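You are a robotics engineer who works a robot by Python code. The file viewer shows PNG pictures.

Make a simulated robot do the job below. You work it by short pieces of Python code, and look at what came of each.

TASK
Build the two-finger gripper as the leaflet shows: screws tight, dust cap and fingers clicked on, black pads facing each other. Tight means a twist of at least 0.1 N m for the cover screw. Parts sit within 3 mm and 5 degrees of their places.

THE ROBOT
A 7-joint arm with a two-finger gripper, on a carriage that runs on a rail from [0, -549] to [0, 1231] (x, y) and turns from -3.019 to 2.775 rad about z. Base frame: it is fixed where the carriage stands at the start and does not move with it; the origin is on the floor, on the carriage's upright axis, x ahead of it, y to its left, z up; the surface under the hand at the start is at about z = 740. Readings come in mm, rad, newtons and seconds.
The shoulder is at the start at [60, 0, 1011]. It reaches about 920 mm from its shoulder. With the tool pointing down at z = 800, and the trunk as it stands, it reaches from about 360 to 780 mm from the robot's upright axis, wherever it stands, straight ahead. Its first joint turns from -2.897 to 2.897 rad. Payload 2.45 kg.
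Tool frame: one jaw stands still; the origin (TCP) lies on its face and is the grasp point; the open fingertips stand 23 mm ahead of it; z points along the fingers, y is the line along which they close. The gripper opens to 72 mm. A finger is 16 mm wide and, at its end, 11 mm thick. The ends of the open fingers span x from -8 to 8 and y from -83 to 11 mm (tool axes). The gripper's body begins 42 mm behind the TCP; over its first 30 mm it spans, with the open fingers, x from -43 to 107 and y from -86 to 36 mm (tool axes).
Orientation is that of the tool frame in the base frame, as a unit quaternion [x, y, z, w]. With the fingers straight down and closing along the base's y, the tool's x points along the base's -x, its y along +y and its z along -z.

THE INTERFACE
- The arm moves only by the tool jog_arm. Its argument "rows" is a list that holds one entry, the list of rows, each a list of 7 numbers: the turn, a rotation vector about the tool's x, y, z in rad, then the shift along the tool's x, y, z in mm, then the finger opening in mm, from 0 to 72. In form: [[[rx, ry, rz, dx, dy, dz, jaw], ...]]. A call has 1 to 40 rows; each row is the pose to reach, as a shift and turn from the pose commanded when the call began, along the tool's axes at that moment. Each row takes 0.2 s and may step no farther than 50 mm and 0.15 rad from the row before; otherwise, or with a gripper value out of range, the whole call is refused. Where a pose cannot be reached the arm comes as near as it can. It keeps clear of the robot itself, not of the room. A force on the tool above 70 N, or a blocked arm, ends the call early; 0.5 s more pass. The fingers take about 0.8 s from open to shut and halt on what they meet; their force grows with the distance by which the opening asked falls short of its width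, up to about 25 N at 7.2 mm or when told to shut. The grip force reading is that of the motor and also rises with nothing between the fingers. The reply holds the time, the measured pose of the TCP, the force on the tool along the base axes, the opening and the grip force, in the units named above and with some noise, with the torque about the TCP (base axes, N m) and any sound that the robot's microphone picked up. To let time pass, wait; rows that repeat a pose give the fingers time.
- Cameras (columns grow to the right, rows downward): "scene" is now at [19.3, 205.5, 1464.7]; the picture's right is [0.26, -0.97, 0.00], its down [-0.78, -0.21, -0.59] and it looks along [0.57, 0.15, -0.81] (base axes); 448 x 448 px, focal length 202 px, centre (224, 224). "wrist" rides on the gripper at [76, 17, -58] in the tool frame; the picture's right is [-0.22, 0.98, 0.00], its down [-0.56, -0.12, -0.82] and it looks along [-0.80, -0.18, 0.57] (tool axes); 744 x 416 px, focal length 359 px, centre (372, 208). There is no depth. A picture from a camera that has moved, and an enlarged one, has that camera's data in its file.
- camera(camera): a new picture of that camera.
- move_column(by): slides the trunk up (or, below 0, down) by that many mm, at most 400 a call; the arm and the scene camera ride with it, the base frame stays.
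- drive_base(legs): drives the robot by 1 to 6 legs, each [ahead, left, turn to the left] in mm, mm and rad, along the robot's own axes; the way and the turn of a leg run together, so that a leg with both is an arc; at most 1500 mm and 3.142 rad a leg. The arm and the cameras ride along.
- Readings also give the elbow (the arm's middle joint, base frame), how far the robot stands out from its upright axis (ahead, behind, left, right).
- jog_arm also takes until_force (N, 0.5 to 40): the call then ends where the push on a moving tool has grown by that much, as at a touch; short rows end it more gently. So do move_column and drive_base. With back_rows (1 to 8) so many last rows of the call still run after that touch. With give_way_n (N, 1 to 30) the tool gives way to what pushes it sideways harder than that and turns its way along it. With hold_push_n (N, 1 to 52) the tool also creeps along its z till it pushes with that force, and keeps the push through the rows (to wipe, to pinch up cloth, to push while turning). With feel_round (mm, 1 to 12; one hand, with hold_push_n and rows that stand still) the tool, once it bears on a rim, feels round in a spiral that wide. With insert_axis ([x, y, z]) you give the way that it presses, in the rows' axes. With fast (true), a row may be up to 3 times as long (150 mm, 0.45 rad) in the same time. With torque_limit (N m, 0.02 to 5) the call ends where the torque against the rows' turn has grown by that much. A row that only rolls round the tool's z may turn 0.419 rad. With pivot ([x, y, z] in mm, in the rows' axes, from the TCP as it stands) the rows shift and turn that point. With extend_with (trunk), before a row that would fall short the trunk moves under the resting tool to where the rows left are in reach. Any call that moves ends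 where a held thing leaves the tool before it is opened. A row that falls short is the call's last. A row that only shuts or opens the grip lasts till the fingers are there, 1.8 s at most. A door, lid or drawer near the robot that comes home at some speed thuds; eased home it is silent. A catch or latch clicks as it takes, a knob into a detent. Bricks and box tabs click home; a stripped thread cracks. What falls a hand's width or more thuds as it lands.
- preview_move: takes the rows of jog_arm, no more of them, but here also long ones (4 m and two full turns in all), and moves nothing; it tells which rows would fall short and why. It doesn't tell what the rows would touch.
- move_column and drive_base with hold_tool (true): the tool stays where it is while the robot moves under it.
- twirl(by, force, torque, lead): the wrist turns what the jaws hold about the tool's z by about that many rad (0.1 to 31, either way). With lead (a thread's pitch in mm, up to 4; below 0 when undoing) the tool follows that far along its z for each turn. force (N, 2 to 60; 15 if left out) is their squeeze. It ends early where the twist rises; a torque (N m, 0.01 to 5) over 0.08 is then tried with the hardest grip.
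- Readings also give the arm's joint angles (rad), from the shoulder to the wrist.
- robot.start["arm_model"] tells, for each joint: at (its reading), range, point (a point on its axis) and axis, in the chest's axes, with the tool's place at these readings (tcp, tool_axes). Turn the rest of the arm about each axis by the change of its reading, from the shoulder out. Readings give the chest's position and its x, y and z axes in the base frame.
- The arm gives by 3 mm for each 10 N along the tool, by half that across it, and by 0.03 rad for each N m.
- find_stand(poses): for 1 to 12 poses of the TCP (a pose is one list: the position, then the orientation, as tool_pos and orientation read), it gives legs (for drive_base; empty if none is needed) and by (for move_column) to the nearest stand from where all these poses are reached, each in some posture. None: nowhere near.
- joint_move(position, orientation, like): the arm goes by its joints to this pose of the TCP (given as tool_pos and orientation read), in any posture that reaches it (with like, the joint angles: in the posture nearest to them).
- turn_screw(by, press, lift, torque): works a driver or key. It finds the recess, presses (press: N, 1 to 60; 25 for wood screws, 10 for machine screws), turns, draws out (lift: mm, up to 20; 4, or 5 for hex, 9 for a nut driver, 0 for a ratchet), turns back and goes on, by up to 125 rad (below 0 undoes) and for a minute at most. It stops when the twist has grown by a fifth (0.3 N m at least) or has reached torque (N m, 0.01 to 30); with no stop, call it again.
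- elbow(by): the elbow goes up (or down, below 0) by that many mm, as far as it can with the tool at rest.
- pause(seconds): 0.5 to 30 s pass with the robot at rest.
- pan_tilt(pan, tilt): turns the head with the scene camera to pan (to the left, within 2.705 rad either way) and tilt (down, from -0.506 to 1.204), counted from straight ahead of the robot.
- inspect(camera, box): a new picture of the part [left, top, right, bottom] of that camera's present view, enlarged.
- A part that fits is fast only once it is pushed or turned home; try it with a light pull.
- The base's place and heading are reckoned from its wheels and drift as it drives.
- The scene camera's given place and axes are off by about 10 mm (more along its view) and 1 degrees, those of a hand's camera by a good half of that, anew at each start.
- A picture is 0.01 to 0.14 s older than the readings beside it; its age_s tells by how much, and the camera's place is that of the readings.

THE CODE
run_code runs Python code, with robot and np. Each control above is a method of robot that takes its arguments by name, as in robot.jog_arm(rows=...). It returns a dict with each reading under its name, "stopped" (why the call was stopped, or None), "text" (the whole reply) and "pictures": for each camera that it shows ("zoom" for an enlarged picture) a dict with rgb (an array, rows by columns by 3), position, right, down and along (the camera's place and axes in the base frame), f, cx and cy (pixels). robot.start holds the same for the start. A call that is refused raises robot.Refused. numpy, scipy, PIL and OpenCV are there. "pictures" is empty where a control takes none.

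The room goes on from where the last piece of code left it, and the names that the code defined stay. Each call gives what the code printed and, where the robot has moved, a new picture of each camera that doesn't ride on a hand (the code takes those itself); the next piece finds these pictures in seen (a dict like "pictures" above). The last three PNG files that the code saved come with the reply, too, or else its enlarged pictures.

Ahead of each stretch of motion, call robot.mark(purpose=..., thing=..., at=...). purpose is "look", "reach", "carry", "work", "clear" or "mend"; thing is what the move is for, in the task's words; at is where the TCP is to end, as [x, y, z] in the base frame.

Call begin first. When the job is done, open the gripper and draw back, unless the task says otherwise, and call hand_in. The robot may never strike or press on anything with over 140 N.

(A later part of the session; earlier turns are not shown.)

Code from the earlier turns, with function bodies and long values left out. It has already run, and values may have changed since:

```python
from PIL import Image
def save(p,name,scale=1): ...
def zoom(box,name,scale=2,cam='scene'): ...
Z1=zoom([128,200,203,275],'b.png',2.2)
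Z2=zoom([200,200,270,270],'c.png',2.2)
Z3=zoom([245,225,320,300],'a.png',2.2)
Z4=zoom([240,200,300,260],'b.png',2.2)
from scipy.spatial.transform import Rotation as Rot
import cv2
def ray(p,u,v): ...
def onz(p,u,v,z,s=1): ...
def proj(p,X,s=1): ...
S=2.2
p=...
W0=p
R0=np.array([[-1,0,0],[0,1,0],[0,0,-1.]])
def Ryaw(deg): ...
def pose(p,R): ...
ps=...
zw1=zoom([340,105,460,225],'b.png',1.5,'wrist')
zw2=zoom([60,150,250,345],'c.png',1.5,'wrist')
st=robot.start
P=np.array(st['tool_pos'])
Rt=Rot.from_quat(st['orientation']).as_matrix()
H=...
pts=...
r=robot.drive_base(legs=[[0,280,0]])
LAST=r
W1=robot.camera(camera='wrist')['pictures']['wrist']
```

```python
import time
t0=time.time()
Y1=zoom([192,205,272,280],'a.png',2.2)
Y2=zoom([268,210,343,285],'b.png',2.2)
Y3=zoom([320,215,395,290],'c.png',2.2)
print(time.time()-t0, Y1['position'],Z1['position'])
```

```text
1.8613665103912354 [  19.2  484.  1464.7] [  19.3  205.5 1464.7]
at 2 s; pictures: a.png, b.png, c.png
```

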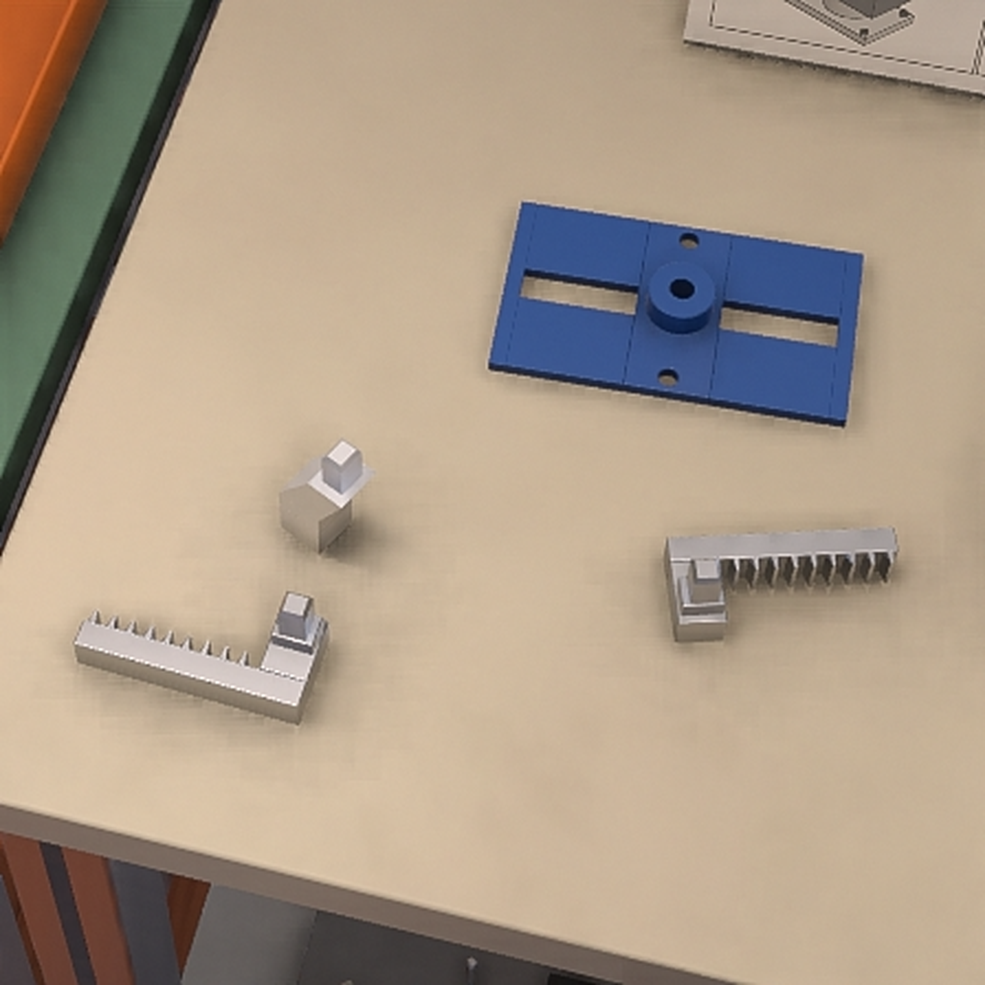

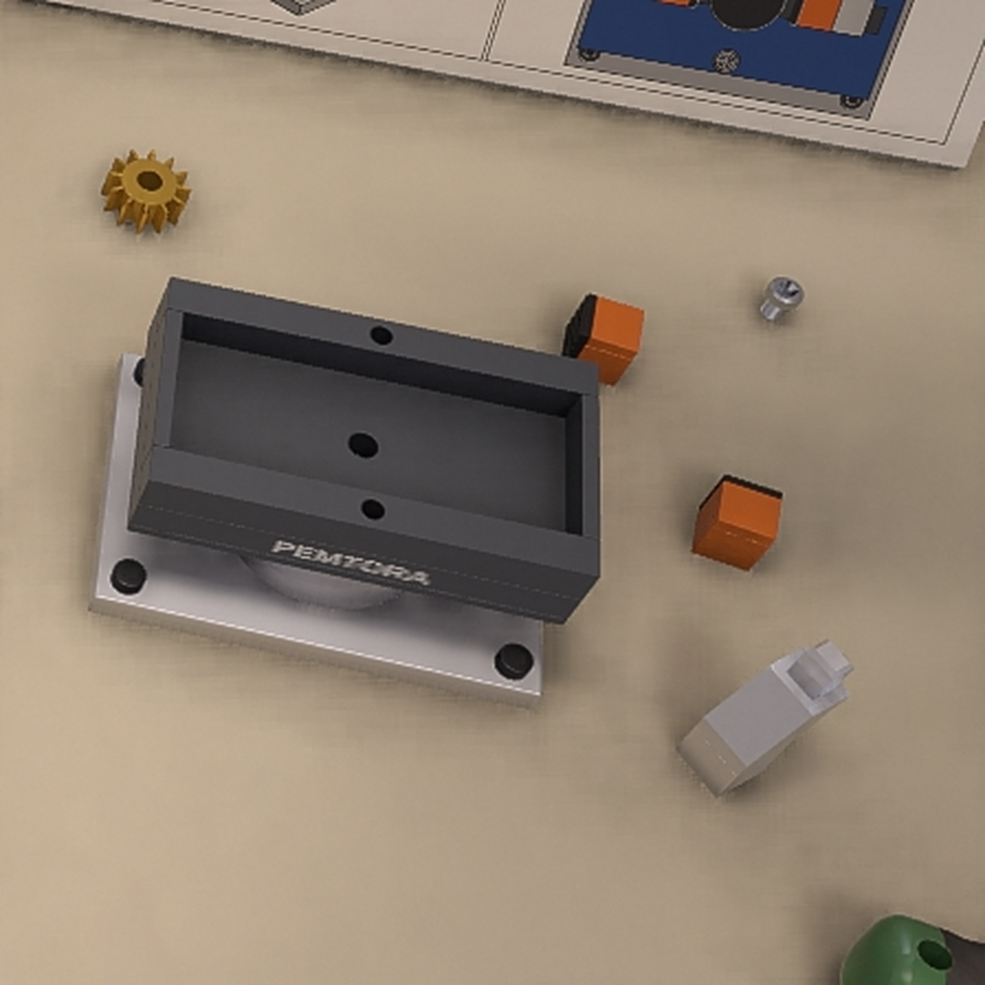

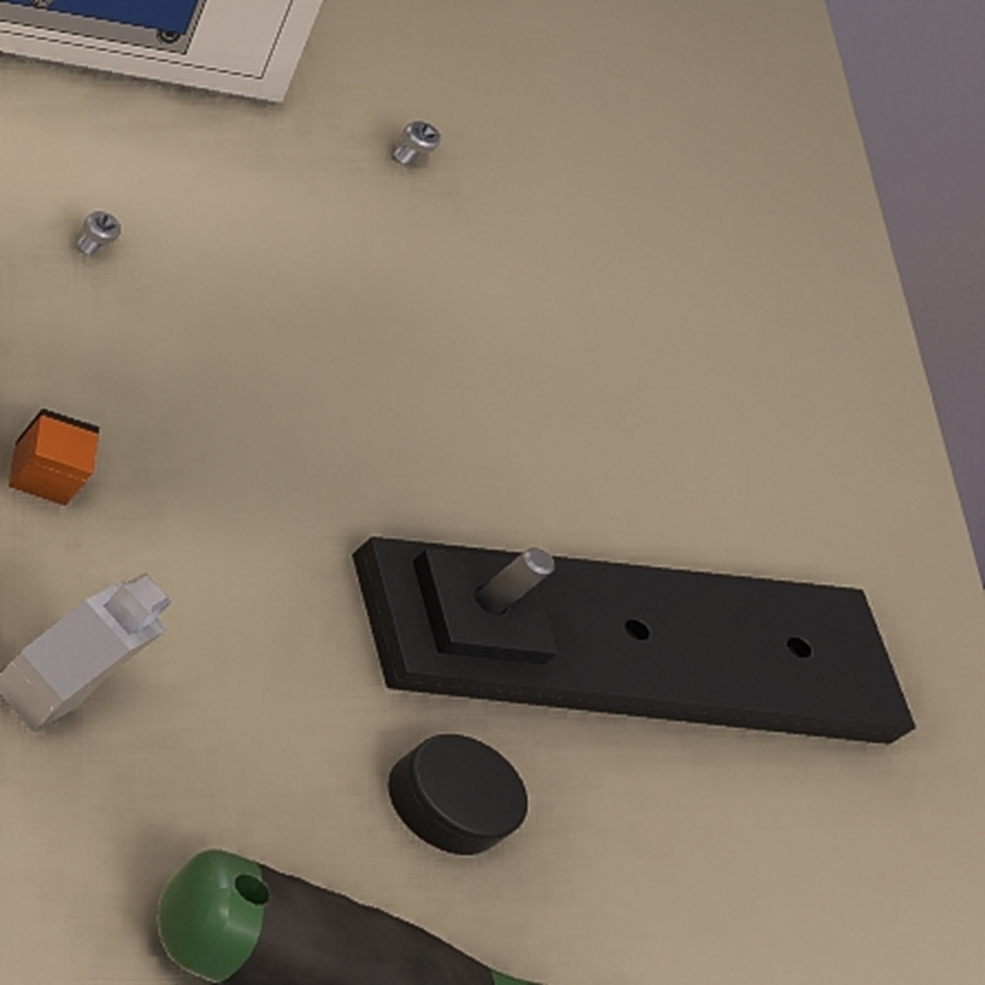

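```python
from scipy.optimize import least_squares
C={ # name: (picA,u,v),(picB,u,v)
'cov1':((Z1,633,94),(Y1,522,202)),'cov2':((Z1,970,146),(Y1,863,254)),'cov3':((Z1,917,307),(Y1,845,420)),'cov4':((Z1,565,252),(Y1,489,365)),
'covh1':((Z1,795,132),(Y1,689,241)),'covh2':((Z1,743,265),(Y1,668,377)),'boss':((Z1,764,176),(Y1,682,289)),
'rA1':((Z1,697,419),(Y1,667,538)),'rA2':((Z1,932,409),(Y1,895,528)),'rA3':((Z1,697,522),(Y1,676,642)),'rA4':((Z1,745,520),(Y1,724,639)),'rAtop':((Z1,707,442),(Y1,706,569)),
'rB1':((Z1,84,541),(Y1,78,661)),'rB2':((Z1,296,601),(Y1,298,724)),'rB1t':((Z1,71,519),(Y1,75,642)),'rB2t':((Z1,284,582),(Y1,298,706)),'rBtop':((Z1,281,477),(Y1,296,603)),
'f1a':((Z1,355,436),(Y1,320,552)),'f1top':((Z1,332,325),(Y1,343,453)),'f1shR':((Z1,381,348),(Y1,374,472)),'f1shN':((Z1,340,378),(Y1,338,505)),'f1shL':((Z1,311,362),(Y1,308,483)),
'gear':((Z2,249,161),(Y2,149,180)),'base1':((Z2,104,583),(Y2,89,610)),'base2':((Z2,532,675),(Y2,532,708)),
'h1':((Z2,180,242),(Y2,171,277)),'h2':((Z2,593,326),(Y2,597,363)),'h3':((Z2,543,530),(Y2,600,576)),'h4':((Z2,108,436),(Y2,150,478)),
'hh':((Z2,353,409),(Y2,363,445)),'hs1':((Z2,379,298),(Y2,381,336)),'hs2':((Z2,327,467),(Y2,372,509)),'pk1':((Z2,184,277),(Y2,184,311)),'pk2':((Z2,569,356),(Y2,581,393)),
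't1a':((Z4,127,319),(Y2,597,296)),'t1b':((Z4,177,334),(Y2,644,308)),'t2a':((Z4,227,529),(Y2,724,484)),'t2b':((Z4,289,548),(Y2,781,500)),'t2bot':((Z4,262,636),(Y2,751,570)),
'f2':((Z4,166,890),(Y2,719,796)),'f2top':((Z4,245,714),(Y2,834,657)),'f2shL':((Z4,193,730),(Y2,772,667)),
's1':((Z4,363,313),(Y3,102,223)),'s2':((Z4,770,210),(Y3,423,133)),'pintop':((Z4,737,684),(Y3,538,561)),'pinhole':((Z4,713,737),(Y3,493,600)),
'cap':((Z3,449,431),(Y3,468,786)),'leafR':((Z4,622,178),(Y3,283,102)),'hold1':((Z3,646,291),(Y3,637,630)),'hold2':((Z3,796,307),(Y3,798,647))}
def tri(rays):
    A=np.zeros((3,3));b=np.zeros(3)
    for o,d in rays:
        M=np.eye(3)-np.outer(d,d);A+=M;b+=M@o
    X=np.linalg.solve(A,b); return X,np.concatenate([np.cross(X-o,d) for o,d in rays])
def triall(w):
    R=Rot.from_rotvec(w).as_matrix(); out={}
    for k,v in C.items():
        rs=[]
        for p,u,vv in v:
            o,d=ray(p,u/S,vv/S); rs.append((o,R@d))
        out[k]=tri(rs)
    return out
tb=['rA3','rA4','rB1','rB2','f1a','base1','base2','t2bot','f2']
def res(w):
    o=triall(w[:3]); return np.concatenate([v[1] for v in o.values()]+[[0.3*(o[k][0][2]-w[3]) for k in tb],[0.3*(o['leafR'][0][2]-w[3]-1)],[0.3*(o[k][0][2]-w[4]) for k in ['cov1','cov2','cov3','cov4','covh1','covh2']],w[:3]*10])
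s=least_squares(res,[0,0,0,740,744]); print(np.degrees(s.x[:3]),s.x[3:])
SC=triall(s.x[:3]); wS=s.x[:3]
for k,v in SC.items(): print(k,v[0],round(np.linalg.norm(v[1]),2))
```

```text
[-0.15  0.53 -0.57] [739.88 740.64]
cov1 [556.89 572.71 740.54] 0.04
cov2 [564.13 449.3  740.37] 0.24
cov3 [493.85 445.39 739.52] 0.05
cov4 [485.24 568.44 740.62] 0.35
covh1 [554.38 510.71 740.83] 0.07
covh2 [494.44 507.26 741.99] 0.06
boss [524.01 508.89 753.6 ] 0.1
rA1 [426.73 495.75 751.4 ] 0.01
rA2 [449.27 424.11 750.72] 0.12
rA3 [396.44 486.07 740.08] 0.16
rA4 [400.62 471.27 740.99] 0.11
rAtop [407.8  481.48 771.29] 0.43
rB1 [341.96 670.58 740.96] 0.04
rB2 [338.86 596.54 740.  ] 0.24
rB1t [342.51 670.39 753.46] 0.04
rB2t [338.62 596.12 753.07] 0.2
rBtop [363.41 603.01 772.55] 0.15
f1a [400.42 606.2  738.77] 0.06
f1top [405.41 598.65 797.09] 0.04
f1shR [411.35 590.31 779.28] 0.01
f1shN [398.2  598.61 777.62] 0.53
f1shL [401.93 609.68 778.78] 0.76
gear [574.37 376.16 747.65] 0.05
base1 [416.54 377.59 738.62] 0.11
base2 [415.81 248.64 741.09] 0.63
h1 [497.79 374.71 802.25] 0.01
h2 [497.73 251.58 802.6 ] 0.12
h3 [426.2  251.29 803.76] 0.21
h4 [426.23 374.8  804.18] 0.06
hh [461.29 313.27 789.85] 0.07
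hs1 [491.52 313.24 803.23] 0.22
hs2 [431.8  313.33 803.63] 0.12
pk1 [485.95 370.01 802.58] 0.44
pk2 [485.87 256.14 802.65] 0.32
t1a [557.61 234.96 755.43] 0.11
t1b [555.1  221.16 757.01] 0.46
t2a [496.54 198.24 756.88] 0.55
t2b [494.37 182.11 757.67] 0.34
t2bot [479.11 184.08 739.09] 0.15
f2 [402.   195.33 738.69] 0.24
f2top [421.38 186.25 795.55] 0.04
f2shL [422.32 197.03 781.7 ] 0.05
s1 [580.26 173.99 749.  ] 0.24
s2 [642.59  70.42 749.71] 0.25
pintop [466.24  73.88 782.15] 0.1
pinhole [465.49  73.76 758.16] 0.03
cap [407.72  83.83 751.66] 0.03
leafR [651.36 109.9  741.52] 0.52
hold1 [470.95  29.52 749.73] 0.1
hold2 [477.03 -15.21 749.15] 0.2
at 2 s; pictures: none, as the robot has not moved
```

```python
from scipy.spatial.transform import Slerp
from PIL import ImageDraw
AM=robot.start['arm_model']
def fk(q,chest=np.array([0,278.4,1010.8])):
    p=np.array(AM['tcp']);R=np.array(AM['tool_axes']).T
    for i in range(6,-1,-1):
        a=np.array(AM['axis'][i]);a/=np.linalg.norm(a);c=np.array(AM['point'][i])
        M=Rot.from_rotvec(a*(q[i]-AM['at'][i])).as_matrix(); p=M@(p-c)+c;R=M@R
    return p+chest,R
CMD=dict(p=np.array([484.4,242.3,1080.7]),R=R0.copy(),j=72.)
LOG=[]
def yawof(R): return np.degrees(np.arctan2(-R[0,1],R[1,1]))
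def brief(r):
    R=Rot.from_quat(r['orientation']).as_matrix()
    print('t',r['t'],'pos',np.array(r['tool_pos']),'cmd',CMD['p'],'fk',fk(r['joint angles'])[0],'yaw %.2f'%yawof(R),'tilt',np.degrees(R[:2,2]),'F',r['force'],'M',r['moment'],'gap',r['finger_gap'],r['grasp_force'],'q',r['joint angles'],'trunk',r['trunk travel left (down, up)'][0])
    std=('t:','tool_pos','orientation','force:','moment','finger_gap','grasp_force','joint angles','elbow','trunk travel','robot x','stands out','chest','head pan')
    for l in r['text'].split('\n'):
        if l.strip() and not l.startswith(std): print('   >>',l)
def mkrows(poses):
    rows=[]
    for p,R,j in poses:
        rows.append([float(x) for x in list(Rot.from_matrix(CMD['R'].T@R).as_rotvec())+list(CMD['R'].T@(np.array(p)-CMD['p']))+[j]])
    return rows
def plan(wps,step=35,rstep=0.13,blend=25,ease=True):
    # wps: list of (pos, yaw|R|None, jaw|None); rounded corners and eased ends
    P=[CMD['p']];Rs=[CMD['R']];J=[CMD['j']]
    for p,y,j in wps:
        P.append(np.array(p,float));Rs.append(Rs[-1] if y is None else (Ryaw(y) if np.isscalar(y) else y));J.append(J[-1] if j is None else j)
    n=len(P);K=60;u=np.linspace(0,n-1,(n-1)*K+1)
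    X=np.stack([np.interp(u,range(n),[p[i] for p in P]) for i in range(3)],1)
    for i in range(1,n-1):
        la=np.linalg.norm(P[i]-P[i-1]);lb=np.linalg.norm(P[i+1]-P[i])
        if min(la,lb)<1e-6: continue
        b=min(blend,la/2,lb/2);ia=max(1,int(K*b/la));ib=max(1,int(K*b/lb))
        A=X[i*K-ia].copy();B=X[i*K+ib].copy();t=np.concatenate([np.linspace(0,.5,ia,endpoint=False),np.linspace(.5,1,ib+1)])[:,None]
        X[i*K-ia:i*K+ib+1]=(1-t)**2*A+2*t*(1-t)*P[i]+t*t*B
    sl=Slerp(range(n),Rot.from_matrix(Rs));RR=sl(u)
    c=np.maximum(np.linalg.norm(np.diff(X,axis=0),axis=1)/step,(RR[:-1].inv()*RR[1:]).magnitude()/rstep)+1e-9
    s=np.concatenate([[0],np.cumsum(c)]);L=s[-1]
    N=max(1,int(np.ceil(L)))
    while True:
        w=np.array([min(1,(k+1)/2.5,(N-k)/3.) if ease else 1 for k in range(N)])
        if w.sum()>=L-1e-6: break
        N+=1
    ss=np.cumsum(w)/w.sum()*L;uu=np.clip(np.interp(ss,s,u),0,n-1)
    return [(np.array([np.interp(a,u,X[:,i]) for i in range(3)]),sl(a).as_matrix(),J[min(n-1,int(np.ceil(a-1e-9)))]) for a in uu]
def run(poses,quiet=False,**kw):
    global LAST
    r=robot.jog_arm(rows=[mkrows(poses)],**kw);LAST=r
    CMD['p'],CMD['R'],CMD['j']=np.array(poses[-1][0],float),poses[-1][1],poses[-1][2]
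    if not quiet: brief(r)
    if r['stopped'] or 'hold_push_n' in kw or 'give_way_n' in kw:
        print('STOP/resync:',r['stopped']); CMD['p']=(np.array(r['tool_pos'])+fk(r['joint angles'])[0])/2 if FKOK else np.array(r['tool_pos'])
    LOG.append((r,CMD['p'].copy(),CMD['R'].copy()))
    return r
FKOK=False
def go(wps,step=35,blend=25,rstep=0.13,**kw): return run(plan(wps,step=step,blend=blend,rstep=rstep),**kw)
def prev(wps,**kw): print(robot.preview_move(rows=[mkrows(plan(wps,**kw))])['text'])
V={}
def snap(name,k=3):
    base=robot.camera(camera='wrist')['pictures']['wrist']
    big=np.zeros((416*k,744*k,3),np.uint8);f=base['f']*k;cx=372*k;cy=208*k
    ref=cv2.resize(np.asarray(base['rgb']).astype(np.uint8),(744*k,416*k),interpolation=cv2.INTER_CUBIC)
    for i in range(k):
        for j in range(k):
            z=robot.inspect(camera='wrist',box=[744*j/k,416*i/k,744*(j+1)/k,416*(i+1)/k])['pictures']['zoom']
            a=f/z['f'];M=np.array([[a,0,cx-a*z['cx']+0.5*a-0.5-744*j],[0,a,cy-a*z['cy']+0.5*a-0.5-416*i]])
            t=cv2.warpAffine(np.asarray(z['rgb']).astype(np.uint8),M,(744,416),flags=cv2.INTER_LINEAR,borderMode=cv2.BORDER_REPLICATE).astype(float)
            g=ref[416*i:416*(i+1),744*j:744*(j+1)].reshape(-1,3).mean(0)/t.reshape(-1,3).mean(0)
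            big[416*i:416*(i+1),744*j:744*(j+1)]=np.clip(t*g,0,255)
    p=dict(base);p.update(rgb=big,f=f,cx=cx,cy=cy,k=k,r=LAST,cmd=(CMD['p'].copy(),CMD['R'].copy()));V[name]=p;return p
snap('v1')
print(np.array(V['v1']['along'])*100)
w=[([452,88,880],0,28)]
prev(w)
robot.mark(purpose='reach',thing='shaft',at=[466,78,792])
r=go(w); print(r['pictures'].keys())
p=snap('v2');save(p,'a.png',2/3);print(p['position'])
```

```text
[ 79.89 -17.75 -57.46]
every row is in reach
t 4.4 pos [451.6  87.5 879.8] cmd [452.  88. 880.] fk [451.79  86.8  879.91] yaw 0.00 tilt [0.11 0.11] F [-0.6, 0.4, 0.4] M [0.02, -0.03, 0.0] gap 28.7 0.0 q [0.506, 0.574, 0.065, 2.087, -0.215, 0.56, -0.529] trunk -494.0
   >> joints allow a turn about the tool's z of: [5.934, -3.142]
dict_keys([])
[376.6 103.7 938.4]
at 4 s; pictures: scene, a.png
```

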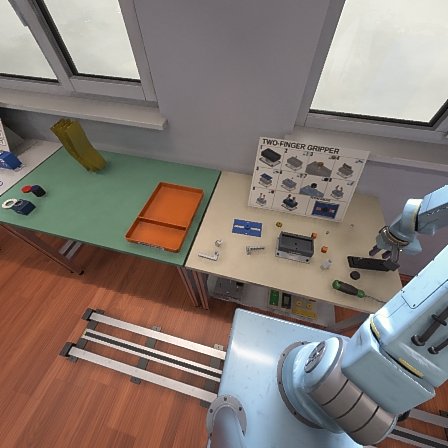

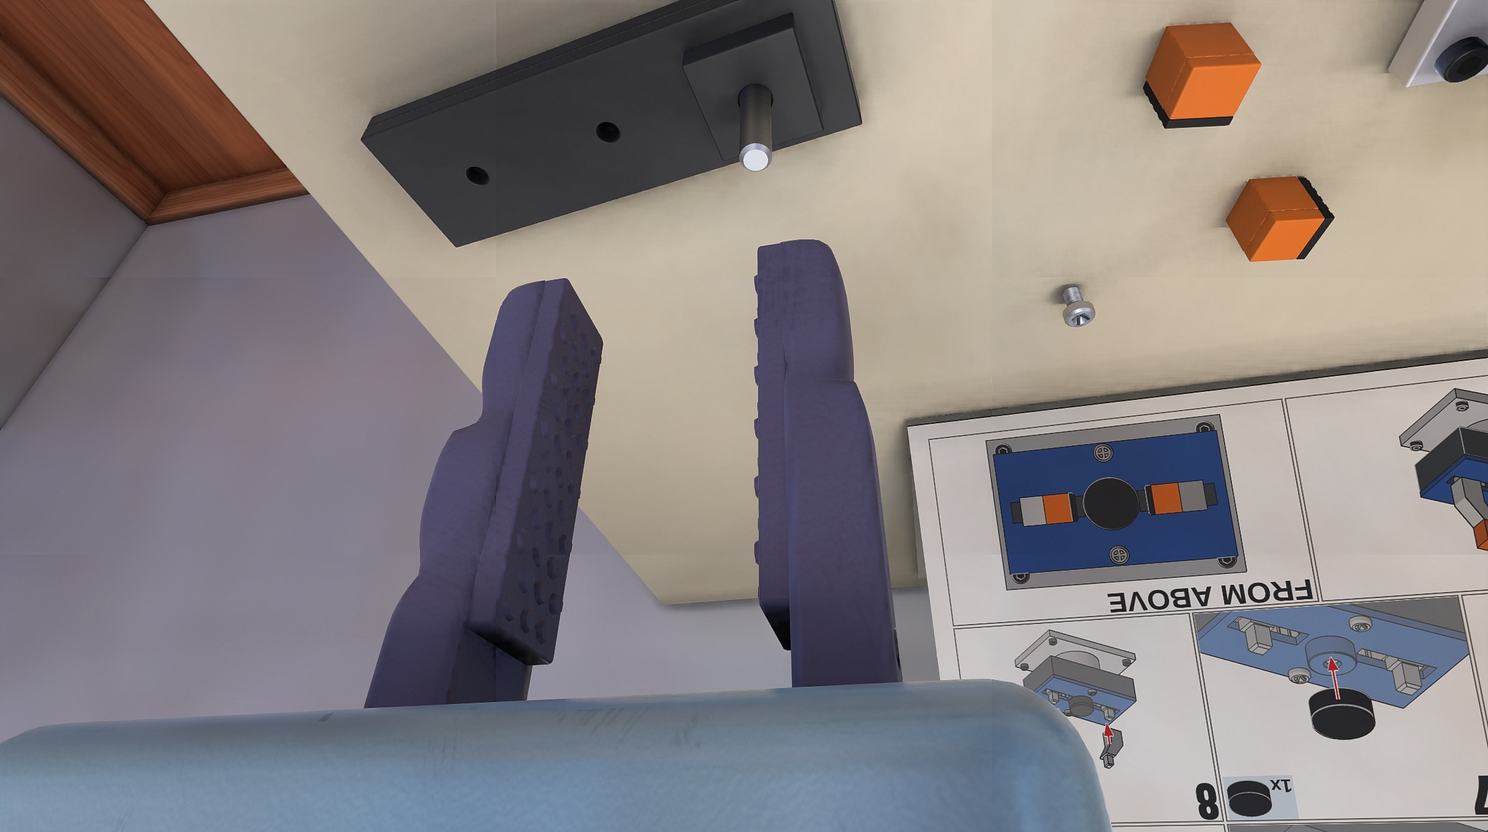

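```python
print(onz(V['v2'],756,160,782,2/3),onz(V['v2'],756,100,758,2/3))
def crops(items,name,h=40,s=4,cols=4,gain=True):
    # items: (view,u,v[,label]) in mosaic px ; shows centre cross, ticks each 10 px
    rows=(len(items)+cols-1)//cols;W=2*h*s
    out=Image.new('RGB',(W*min(cols,len(items)),W*rows))
    for n,it in enumerate(items):
        p=V[it[0]] if isinstance(it[0],str) else it[0];u,v=it[1],it[2]
        M=np.array([[s,0,W/2-s*u+0.5*s-0.5],[0,s,W/2-s*v+0.5*s-0.5]],float)
        t=cv2.warpAffine(np.asarray(p['rgb']).astype(np.uint8),M,(W,W),flags=cv2.INTER_CUBIC).astype(float)
        if gain: t=255*(np.clip(t/np.percentile(t,99.5),0,1))**0.75
        im=Image.fromarray(t.astype(np.uint8));d=ImageDraw.Draw(im)
        for a in range(-h//10*10,h+1,10):
            for b in range(-h//10*10,h+1,10):
                x=W/2+a*s;y=W/2+b*s; d.ellipse([x-1,y-1,x,y],fill=(0,255,0))
        d.line([W/2-6,W/2,W/2+6,W/2],fill=(255,0,0));d.line([W/2,W/2-6,W/2,W/2+6],fill=(255,0,0))
        d.text((3,3),'%d %s %.1f,%.1f'%(n,it[3] if len(it)>3 else '',u,v),fill=(255,255,0));d.rectangle([0,0,W-1,W-1],outline=(0,0,0))
        out.paste(im,(W*(n%cols),W*(n//cols)))
    out.save(name)
crops([('v1',486,478),('v1',566,556),('v1',266,968),('v1',398,1020),('v2',852,418),('v2',904,514),('v2',742,935),('v2',827,993),('v2',1137,370),('v2',1139,903),('v2',1177,973),('v2',1134,240)],'a.png')
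```

```text
[485.64  82.83 782.  ] [484.13  83.42 758.  ]
at 4 s; pictures: a.png
```

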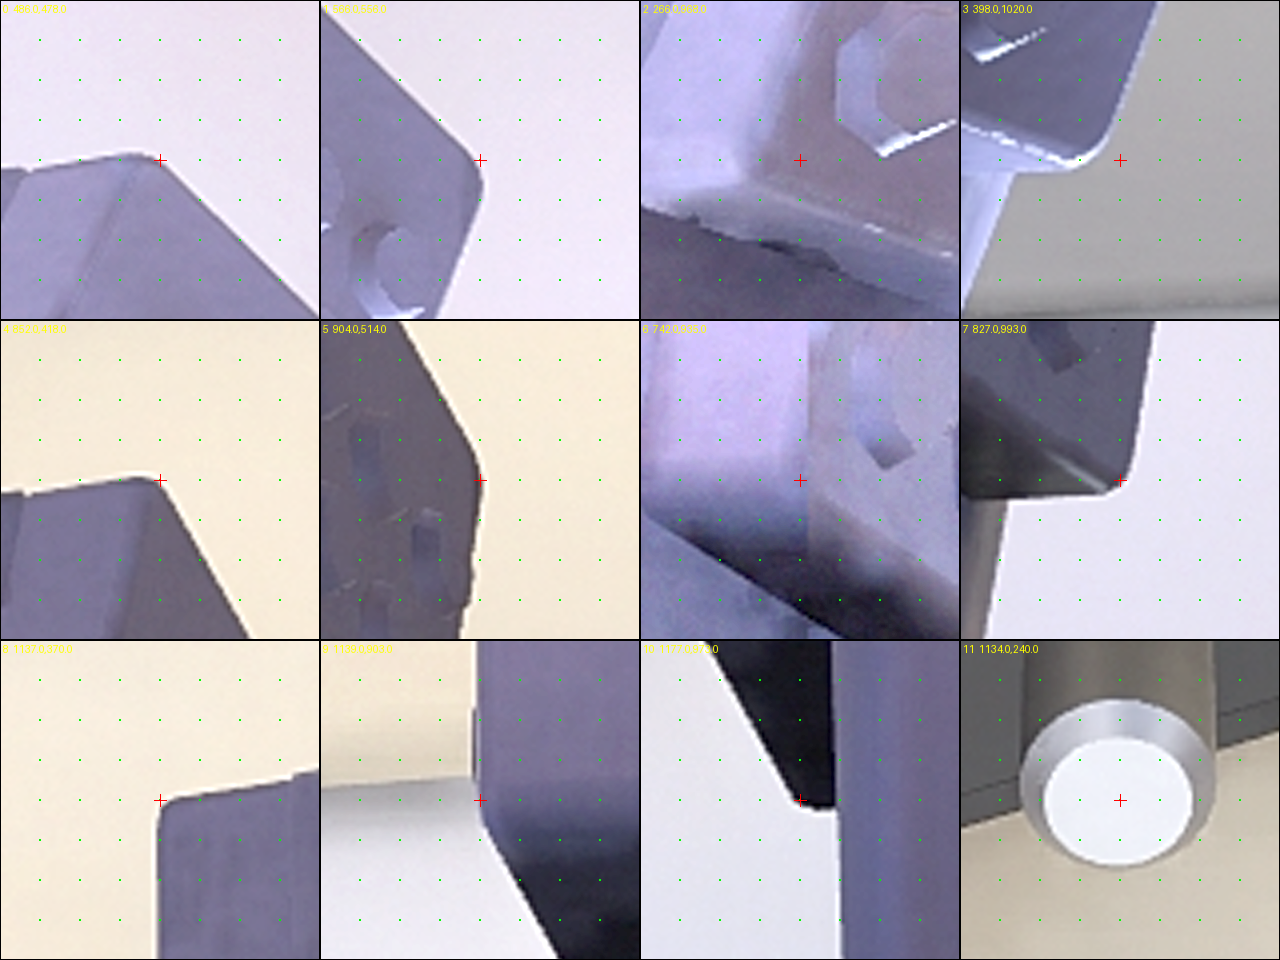

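```python
W0.update(k=1,r=robot.start,cmd=(np.array([484.4,-36.1,1080.7]),R0.copy()));V['v0']=W0
def camR(p): return np.array([p['right'],p['down'],p['along']]).T
for n,p in V.items():
    R=Rot.from_quat(p['r']['orientation']).as_matrix(); print(n,R.T@(p['position']-np.array(p['r']['tool_pos'])),Rot.from_matrix(R.T@camR(p)).as_rotvec()*57.296)
RC0=Rot.from_matrix([Rot.from_quat(p['r']['orientation']).as_matrix().T@camR(p) for p in V.values()]).mean().as_matrix()
TC0=np.array([75.2,15.3,-59.0])
sift=cv2.SIFT_create(6000)
def feats(n):
    p=V[n]
    if 'kp' not in p:
        g=cv2.cvtColor(np.asarray(p['rgb']).astype(np.uint8),cv2.COLOR_RGB2GRAY)
        kp,de=sift.detectAndCompute(g,None);p['kp']=np.array([k.pt for k in kp])+0.25;p['de']=de
    return p['kp'],p['de']
def match(a,b):
    ka,da=feats(a);kb,db=feats(b)
    ms=[m for m,n in cv2.BFMatcher().knnMatch(da,db,k=2) if m.distance<0.75*n.distance]
    A=np.array([ka[m.queryIdx] for m in ms]);B=np.array([kb[m.trainIdx] for m in ms])
    na=(A-[V[a]['cx'],V[a]['cy']])/V[a]['f'];nb=(B-[V[b]['cx'],V[b]['cy']])/V[b]['f']
    keep=np.linalg.norm(na-nb,axis=1)>0.01
    return A[keep],B[keep],na[keep],nb[keep]
MM={}
for a,b in [('v0','v1'),('v1','v2'),('v0','v2')]:
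    A,B,na,nb=match(a,b);Hh,m=cv2.findHomography(na,nb,cv2.RANSAC,0.002);m=m.ravel()>0
    MM[a,b]=(na[m],nb[m]);print(a,b,len(A),m.sum(),np.std(cv2.perspectiveTransform(na[m][None],Hh)[0]-nb[m],0)*1078)
F3=V['v2']['f']
fobs=[('A',-72.1,483.5,475),('B',-72.1,568,559),('C',-72.1,252,974),('D',-72.1,390,1023),('A',-28.7,851,416),('B',-28.7,905,513),('D',-28.7,828,996),('A',0,1136,370.5),('C',0,1139,909),('D',0,1177,976)]
def fres(Rc,tc,g):
    w1,w2,zr,e=g;out=[]
    for c,y,u,v in fobs:
        X=np.array(dict(A=(w1,0,23),B=(-w1,0,23),C=(w2,0,zr),D=(-w2,0,zr))[c],float);X[1]=y-e if y<0 else e
        d=Rc.T@(X-tc);out+=[1116+F3*d[0]/d[2]-u,624+F3*d[1]/d[2]-v]
    return np.array(out)
def res(x):
    return np.concatenate([fres(Rot.from_rotvec(x[:3]).as_matrix()@RC0,TC0+x[3:6],x[6:10])/2,x[:3]/0.012,x[3:6]/6])
s=least_squares(res,[0,0,0,0,0,0,8,8,-25,0.5]);print(np.degrees(s.x[:3]),s.x[3:6],s.x[6:],s.fun[:20]*2)
print(np.sqrt(np.diag(np.linalg.inv(s.jac.T@s.jac)))*[57,57,57,1,1,1,1,1,1,1])
```

```text
v1 [ 75.08  14.5  -59.35] [-39.01 -48.58  93.79]
v2 [ 74.88  16.32 -58.72] [-38.98 -48.66  93.67]
v0 [ 75.08  15.12 -59.22] [-38.97 -48.74  93.69]
v0 v1 47 13 [0.44 0.46]
v1 v2 362 63 [0.67 0.53]
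v0 v2 57 25 [1.1  0.68]
[ 0.31  0.19 -0.38] [ 3.23 -0.84  0.45] [  7.61   7.5  -31.66   0.65] [-0.21  0.55  0.32  1.02 -0.13 -0.8   0.15  0.08 -0.14  0.16  0.   -1.3   0.07  0.62 -0.07 -0.41  0.86  0.48 -0.97 -0.39]
[0.14 0.21 0.27 0.61 0.38 0.75 0.14 0.14 0.38 0.12]
at 4 s; pictures: none, as the robot has not moved
```

```python
def toolpose(p):
    # fused tool pose of a view: reading, camera's given place, commanded
    r=p['r'];Ra=Rot.from_quat(r['orientation']).as_matrix();Rb=camR(p)@RC0.T
    R=Rot.from_matrix([Ra,Rb]).mean().as_matrix()
    return (np.array(r['tool_pos'])+p['position']-Rb@TC0)/2,R
for n,p in V.items():
    P,R=toolpose(p);print(n,P,np.degrees(Rot.from_matrix(R@R0.T).as_rotvec()))
names=['v0','v1','v2']
def res(x):
    Rc=Rot.from_rotvec(x[:3]).as_matrix()@RC0;tc=TC0+x[3:6];out=[fres(Rc,tc,x[6:10])/1.2,x[:3]/0.012,x[3:6]/6];cam={}
    for i,n in enumerate(names):
        e=x[10+6*i:16+6*i];P,R=toolpose(V[n]);R=Rot.from_rotvec(e[:3]).as_matrix()@R;P=P+e[3:];out+=[e[:3]/0.001,e[3:]/(0.4 if n!='v0' else np.array([.6,2,.4]))];cam[n]=(P+R@tc,R@Rc)
    for (a,b),(na,nb) in MM.items():
        da=np.c_[na,np.ones(len(na))]@cam[a][1].T;db=np.c_[nb,np.ones(len(nb))]@cam[b][1].T
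        nn=np.cross(cam[b][0]-cam[a][0],da);nn/=np.linalg.norm(nn,axis=1)[:,None];out.append((nn*db).sum(1)*1078/1.0)
    return np.concatenate(out)
s=least_squares(res,list(s.x[:10])+[0]*18,loss='soft_l1');print(np.degrees(s.x[:3]),s.x[3:6],s.x[6:10],s.x[10:].reshape(3,6)*[57,57,57,1,1,1],np.std(s.fun[44:]))
print(np.sqrt(np.diag(np.linalg.inv(s.jac.T@s.jac)))[:10]*[57,57,57,1,1,1,1,1,1,1])
RC=Rot.from_rotvec(s.x[:3]).as_matrix()@RC0;TC=TC0+s.x[3:6];GF=s.x[6:10]
def cal(n):
    p=V[n];P,R=p['tp'] if 'tp' in p else toolpose(p);M=R@RC
    return dict(position=P+R@TC,right=M[:,0],down=M[:,1],along=M[:,2],f=p['f'],cx=p['cx'],cy=p['cy'],rgb=p['rgb'])
def T(*obs):
    X,e=tri([ray(cal(n),u,v) for n,u,v in obs]);return X,round(float(np.linalg.norm(e)),2)
print('leafR',T(('v1',934,249),('v2',1361,640)),SC['leafR'][0])
print('s1',T(('v1',1030,62),('v2',1621,475)),SC['s1'][0])
for z in (778,782,786,790): print(onz(cal('v2'),1133.5,240.3,z))
```

```text
v1 [ 484.44  242.03 1080.84] [ 0.04 -0.1  -0.01]
v2 [451.76  88.02 879.66] [ 0.1  -0.11  0.02]
v0 [ 483.58  -35.64 1081.44] [ 0.08 -0.13 -0.01]
[ 0.31  0.24 -0.41] [ 3.24 -0.86  0.33] [  7.62   7.5  -31.7    0.66] [[-0.15  0.02  0.04 -0.28 -1.08 -0.14]
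 [ 0.   -0.01  0.01 -0.05 -0.02  0.17]
 [ 0.04  0.   -0.05  0.18  0.06 -0.02]] 0.7512035956846044
[0.08 0.12 0.15 0.34 0.21 0.44 0.1  0.09 0.23 0.08]
leafR (array([666.37, 118.43, 743.98]), 0.46) [651.36 109.9  741.52]
s1 (array([593.42, 182.64, 752.63]), 0.61) [580.26 173.99 749.  ]
[484.16  80.83 778.  ]
[481.39  81.36 782.  ]
[478.62  81.9  786.  ]
[475.85  82.44 790.  ]
at 4 s; pictures: none, as the robot has not moved
```

```python
robot.mark(purpose='reach',thing='shaft',at=[479.5,86.5,792])
r=go([([479.5,86.5,826],0,None)])
p=snap('v3');save(p,'a.png',2/3)
def pj(n,X): return proj(cal(n),X)
X=[onz(cal('v2'),u,v,z) for u,v,z in [(1133.5,240.3,785),(912,198,752),(716,263,752),(1621,475,752.6),(1361,640,744),(686,369,752)]]
crops([('v2',*pj('v2',x)) for x in X]+[('v3',*pj('v3',x)) for x in X],'b.png',h=40,s=3,cols=6)
```

```text
t 5.6 pos [478.8  87.8 826.7] cmd [479.5  86.5 826. ] fk [479.64  86.46 826.41] yaw 0.00 tilt [0.11 0.11] F [0.0, 0.2, -0.9] M [0.0, -0.01, 0.0] gap 28.7 0.0 q [0.466, 0.723, 0.049, 2.009, -0.201, 0.476, -0.478] trunk -494.0
   >> joints allow a turn about the tool's z of: [5.76, -3.316]
at 6 s; pictures: scene, a.png, b.png
```

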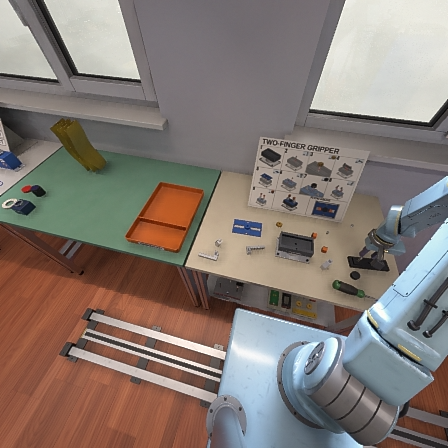

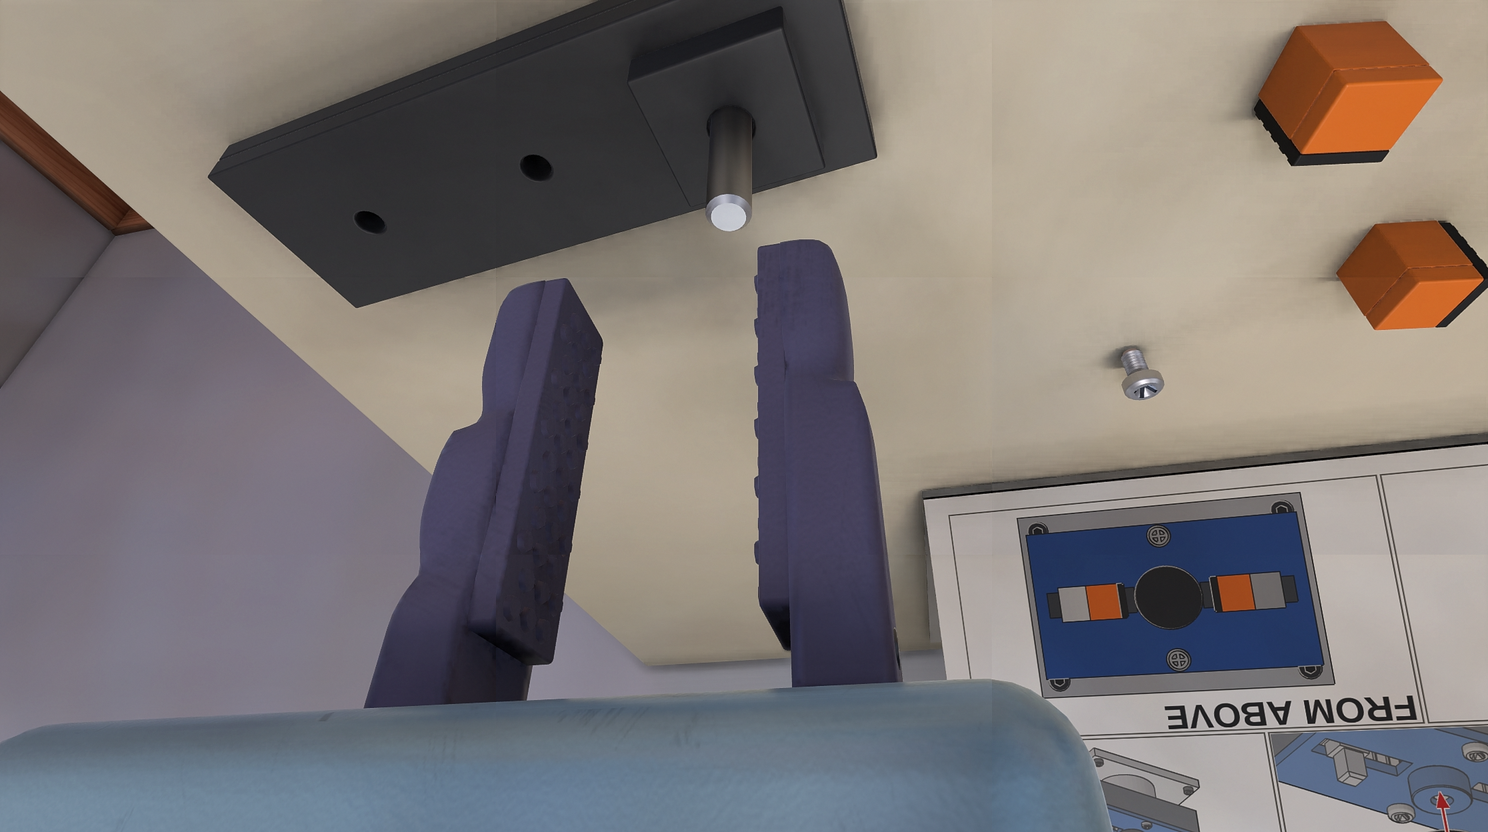

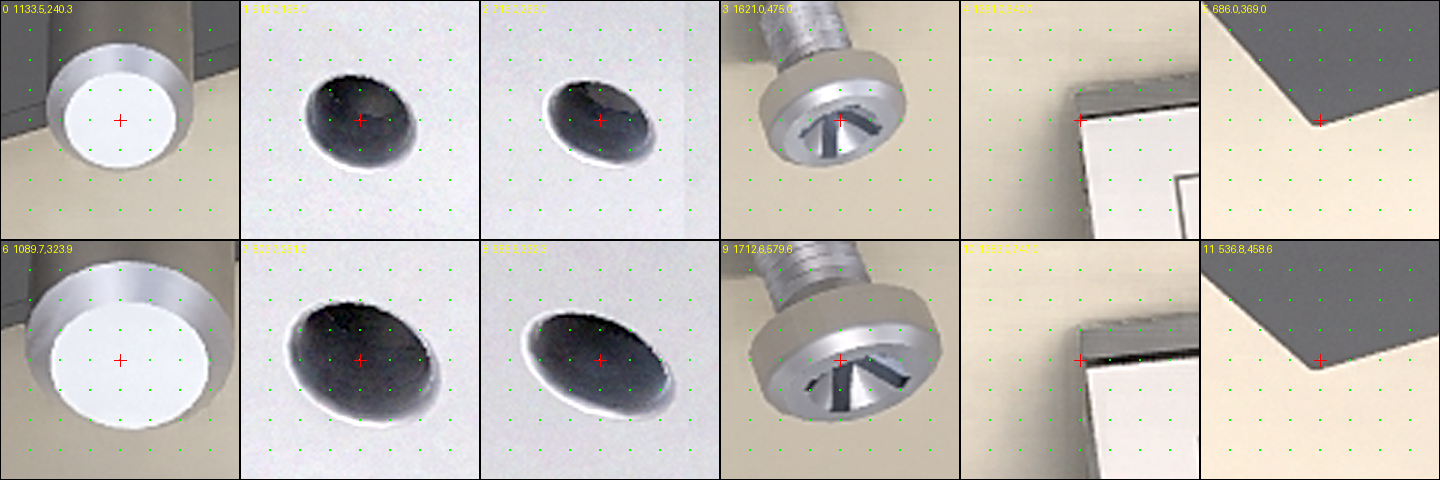

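```python
from scipy.ndimage import map_coordinates,gaussian_filter
def toolpose(p):
    r=p['r'];Ra=Rot.from_quat(r['orientation']).as_matrix();Rb=camR(p)@RC0.T
    pf,Rf=fk(r['joint angles']);pf[2]+=-494-r['trunk travel left (down, up)'][0]
    R=Rot.from_matrix([Ra,Rb,Rf,Rf]).mean().as_matrix()
    return (np.array(r['tool_pos'])+p['position']-Rb@TC0+2*pf)/4,R
def smooth(p):
    if 'sm' not in p: p['sm']=cv2.GaussianBlur(np.asarray(p['rgb']).astype(np.float32),(0,0),1.0).astype(np.float16)
    return p['sm'].astype(np.float32)
def circ(c,r,a0=0,a1=360,n=40):
    a=np.radians(np.linspace(a0,a1,n,endpoint=False));return np.array(c)+r*np.c_[np.cos(a),np.sin(a),0*a],np.c_[-np.sin(a),np.cos(a),0*a]
def seg(a,b,n=12,m=0.1):
    a=np.array(a,float);b=np.array(b,float);t=np.linspace(m,1-m,n)[:,None];return a+(b-a)*t,np.tile((b-a)/np.linalg.norm(b-a),(n,1))
def cat(L): return np.concatenate([l[0] for l in L]),np.concatenate([l[1] for l in L])
def findedges(img,uv,nn,w):
    t=np.arange(-w-1,w+1.01,0.5);tt=np.c_[nn[:,1],-nn[:,0]];I=0
    for o in (-2,0,2):
        q=uv[:,None,:]+nn[:,None,:]*t[None,:,None]+o*tt[:,None,:]-0.5
        I=I+np.stack([map_coordinates(img[...,c],[q[...,1],q[...,0]],order=1,mode='nearest') for c in range(3)],-1)/3
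    g=np.linalg.norm(I[:,2:]-I[:,:-2],axis=2);t=t[1:-1];k=np.clip((g*np.exp(-0.5*(t/(w*1.0))**2)).argmax(1),1,len(t)-2);i=np.arange(len(uv))
    a,b,c=g[i,k-1],g[i,k],g[i,k+1];d=np.clip(0.5*(a-c)/np.minimum(a-2*b+c,-1e-6),-1,1)
    ok=(b>1.5)&(uv[:,0]>w)&(uv[:,1]>w)&(uv[:,0]<img.shape[1]-w)&(uv[:,1]<img.shape[0]-w)
    return uv+nn*(t[k]+0.5*d)[:,None],ok
def efit(models,x0,ws=(10,5,3),prior=None,show=None,camf=None,pr=True):
    # models: {view: fn(x)->(points,tangents)}
    x=np.array(x0,float);cams={n:(camf or cal)(n) for n in models};imgs={n:smooth(V[n]) for n in models}
    for w in ws:
        D={}
        for n,fn in models.items():
            X,Tn=fn(x);uv=proj(cams[n],X);t=proj(cams[n],X+0.01*Tn)-uv;t/=np.linalg.norm(t,axis=1)[:,None];nn=np.c_[-t[:,1],t[:,0]]
            e,ok=findedges(imgs[n],uv,nn,w);D[n]=(e,nn,ok)
        def res(x):
            o=[((proj(cams[n],models[n](x)[0])-e)*nn).sum(1)[ok] for n,(e,nn,ok) in D.items()]
            if prior is not None: o.append((x-x0)/np.array(prior))
            return np.concatenate(o)
        s=least_squares(res,x,loss='cauchy',f_scale=max(0.7,w/5));x=s.x
    sd=np.sqrt(np.abs(np.diag(np.linalg.pinv(s.jac.T@s.jac))))
    if pr: print('fit',x,'sd',sd,'med|res| %.2f n %d'%(np.median(np.abs(s.fun)),len(s.fun)))
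    if show:
        tiles=[]
        for n,(e,nn,ok) in D.items():
            uv=proj(cams[n],models[n](x)[0]);tiles.append(overlay(V[n],uv,e[ok],size=1300//len(D) if len(D)>1 else 1000))
        out=Image.new('RGB',(sum(t.width for t in tiles),max(t.height for t in tiles)));a=0
        for t in tiles: out.paste(t,(a,0));a+=t.width
        out.save(show)
    return x
def overlay(p,uv,e=None,size=900,pad=40):
    Hh,Ww=p['rgb'].shape[:2];lo=np.clip(uv.min(0)-pad,0,[Ww-20,Hh-20]).astype(int);hi=np.clip(uv.max(0)+pad,20,[Ww,Hh]).astype(int)
    s=size/max(hi-lo);t=np.asarray(p['rgb'])[lo[1]:hi[1],lo[0]:hi[0]].astype(float);t=255*np.clip(t/np.percentile(t,99.5),0,1)**0.7
    im=Image.fromarray(t.astype(np.uint8)).resize((int((hi[0]-lo[0])*s),int((hi[1]-lo[1])*s)),Image.BICUBIC);d=ImageDraw.Draw(im)
    if e is not None:
        for u,v in (e-lo)*s: d.ellipse([u-1.5,v-1.5,u+1,v+1],fill=(0,255,0))
    for u,v in (uv-lo)*s: d.ellipse([u-1.5,v-1.5,u+.5,v+.5],fill=(255,0,0))
    return im
xp=efit({n:(lambda x:circ(x[:3],x[3])) for n in ('v2','v3')},[479.4,81.9,785,3],ws=(6,4,3),show='a.png')
for n in ('v2','v3'): efit({n:lambda x:circ(x,3)},xp[:3],ws=(4,3)); print(toolpose(V[n])[0])
xh=efit({'v3':lambda x:cat([circ(x[:3],x[3],60,130,8),circ(x[:3],x[3],200,275,8)])},[480,82,760,4.5],ws=(8,4),prior=[5,5,.3,1],show='b.png')
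```

```text
fit [476.53  82.14 789.45   2.9 ] sd [0.72 0.18 0.92 0.03] med|res| 0.33 n 80
fit [479.24  81.14 785.14] sd [1.02 0.2  1.47] med|res| 0.09 n 40
[451.78  87.41 879.79]
fit [479.12  81.49 786.21] sd [0.55 0.14 0.69] med|res| 0.05 n 40
[479.03  87.3  826.67]
fit [479.08  81.54 760.     4.75] sd [0.21 0.07 0.3  0.05] med|res| 0.12 n 20
at 6 s; pictures: a.png, b.png
```

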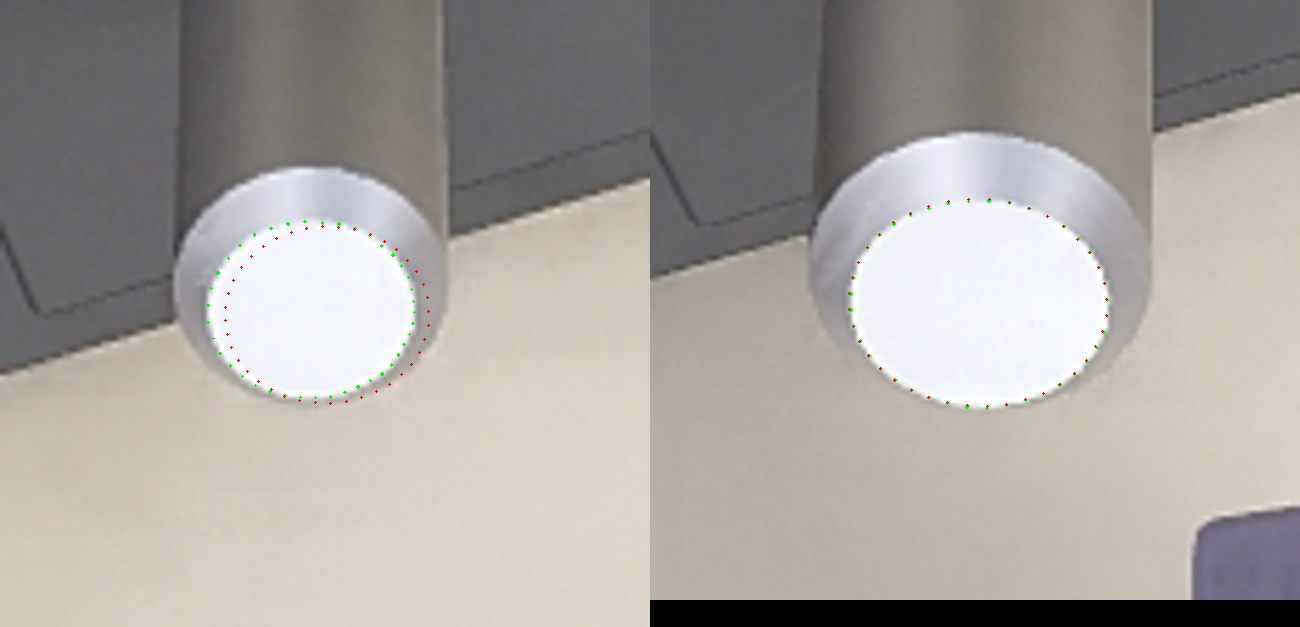

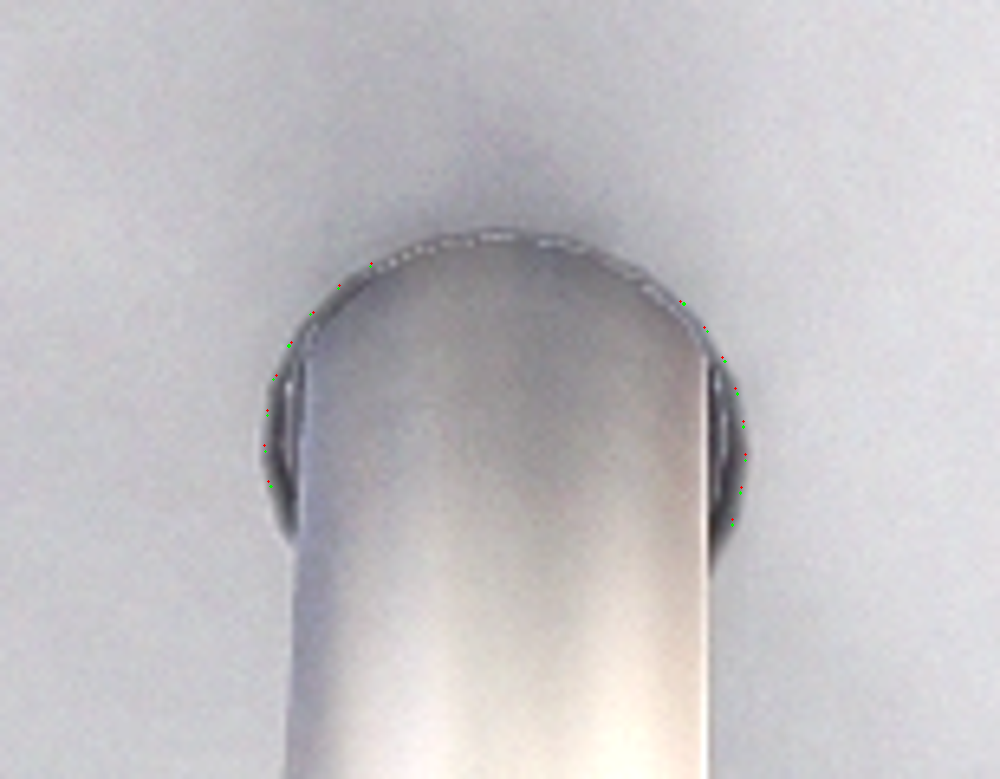

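```python
def grip(pos,jaw=0,shift=1.0,yaw=None,step=18,pre=None):
    ps=plan((pre or [])+[(pos,yaw,None)],step=step)
    p,R,j=ps[-1];q=p-R[:,1]*shift
    ps+=[(q,R,j),(q,R,jaw)]
    return run(ps)
robot.mark(purpose='reach',thing='shaft',at=[479.6,84.2,793.5])
r=grip([479.6,85.4,793.5],shift=1.2)
p=snap('v4');save(p,'a.png',2/3)
```

```text
t 7.4 pos [479.7  83.8 794.1] cmd [479.6  84.2 793.5] fk [480.26  83.54 793.38] yaw 0.00 tilt [0.11 0.11] F [-0.4, -0.1, -0.1] M [-0.04, -0.02, -0.03] gap 8.3 25.3 q [0.466, 0.798, 0.042, 1.998, -0.188, 0.401, -0.457] trunk -494.0
   >> joints allow a turn about the tool's z of: [5.061, -3.316]
at 7 s; pictures: scene, a.png
```

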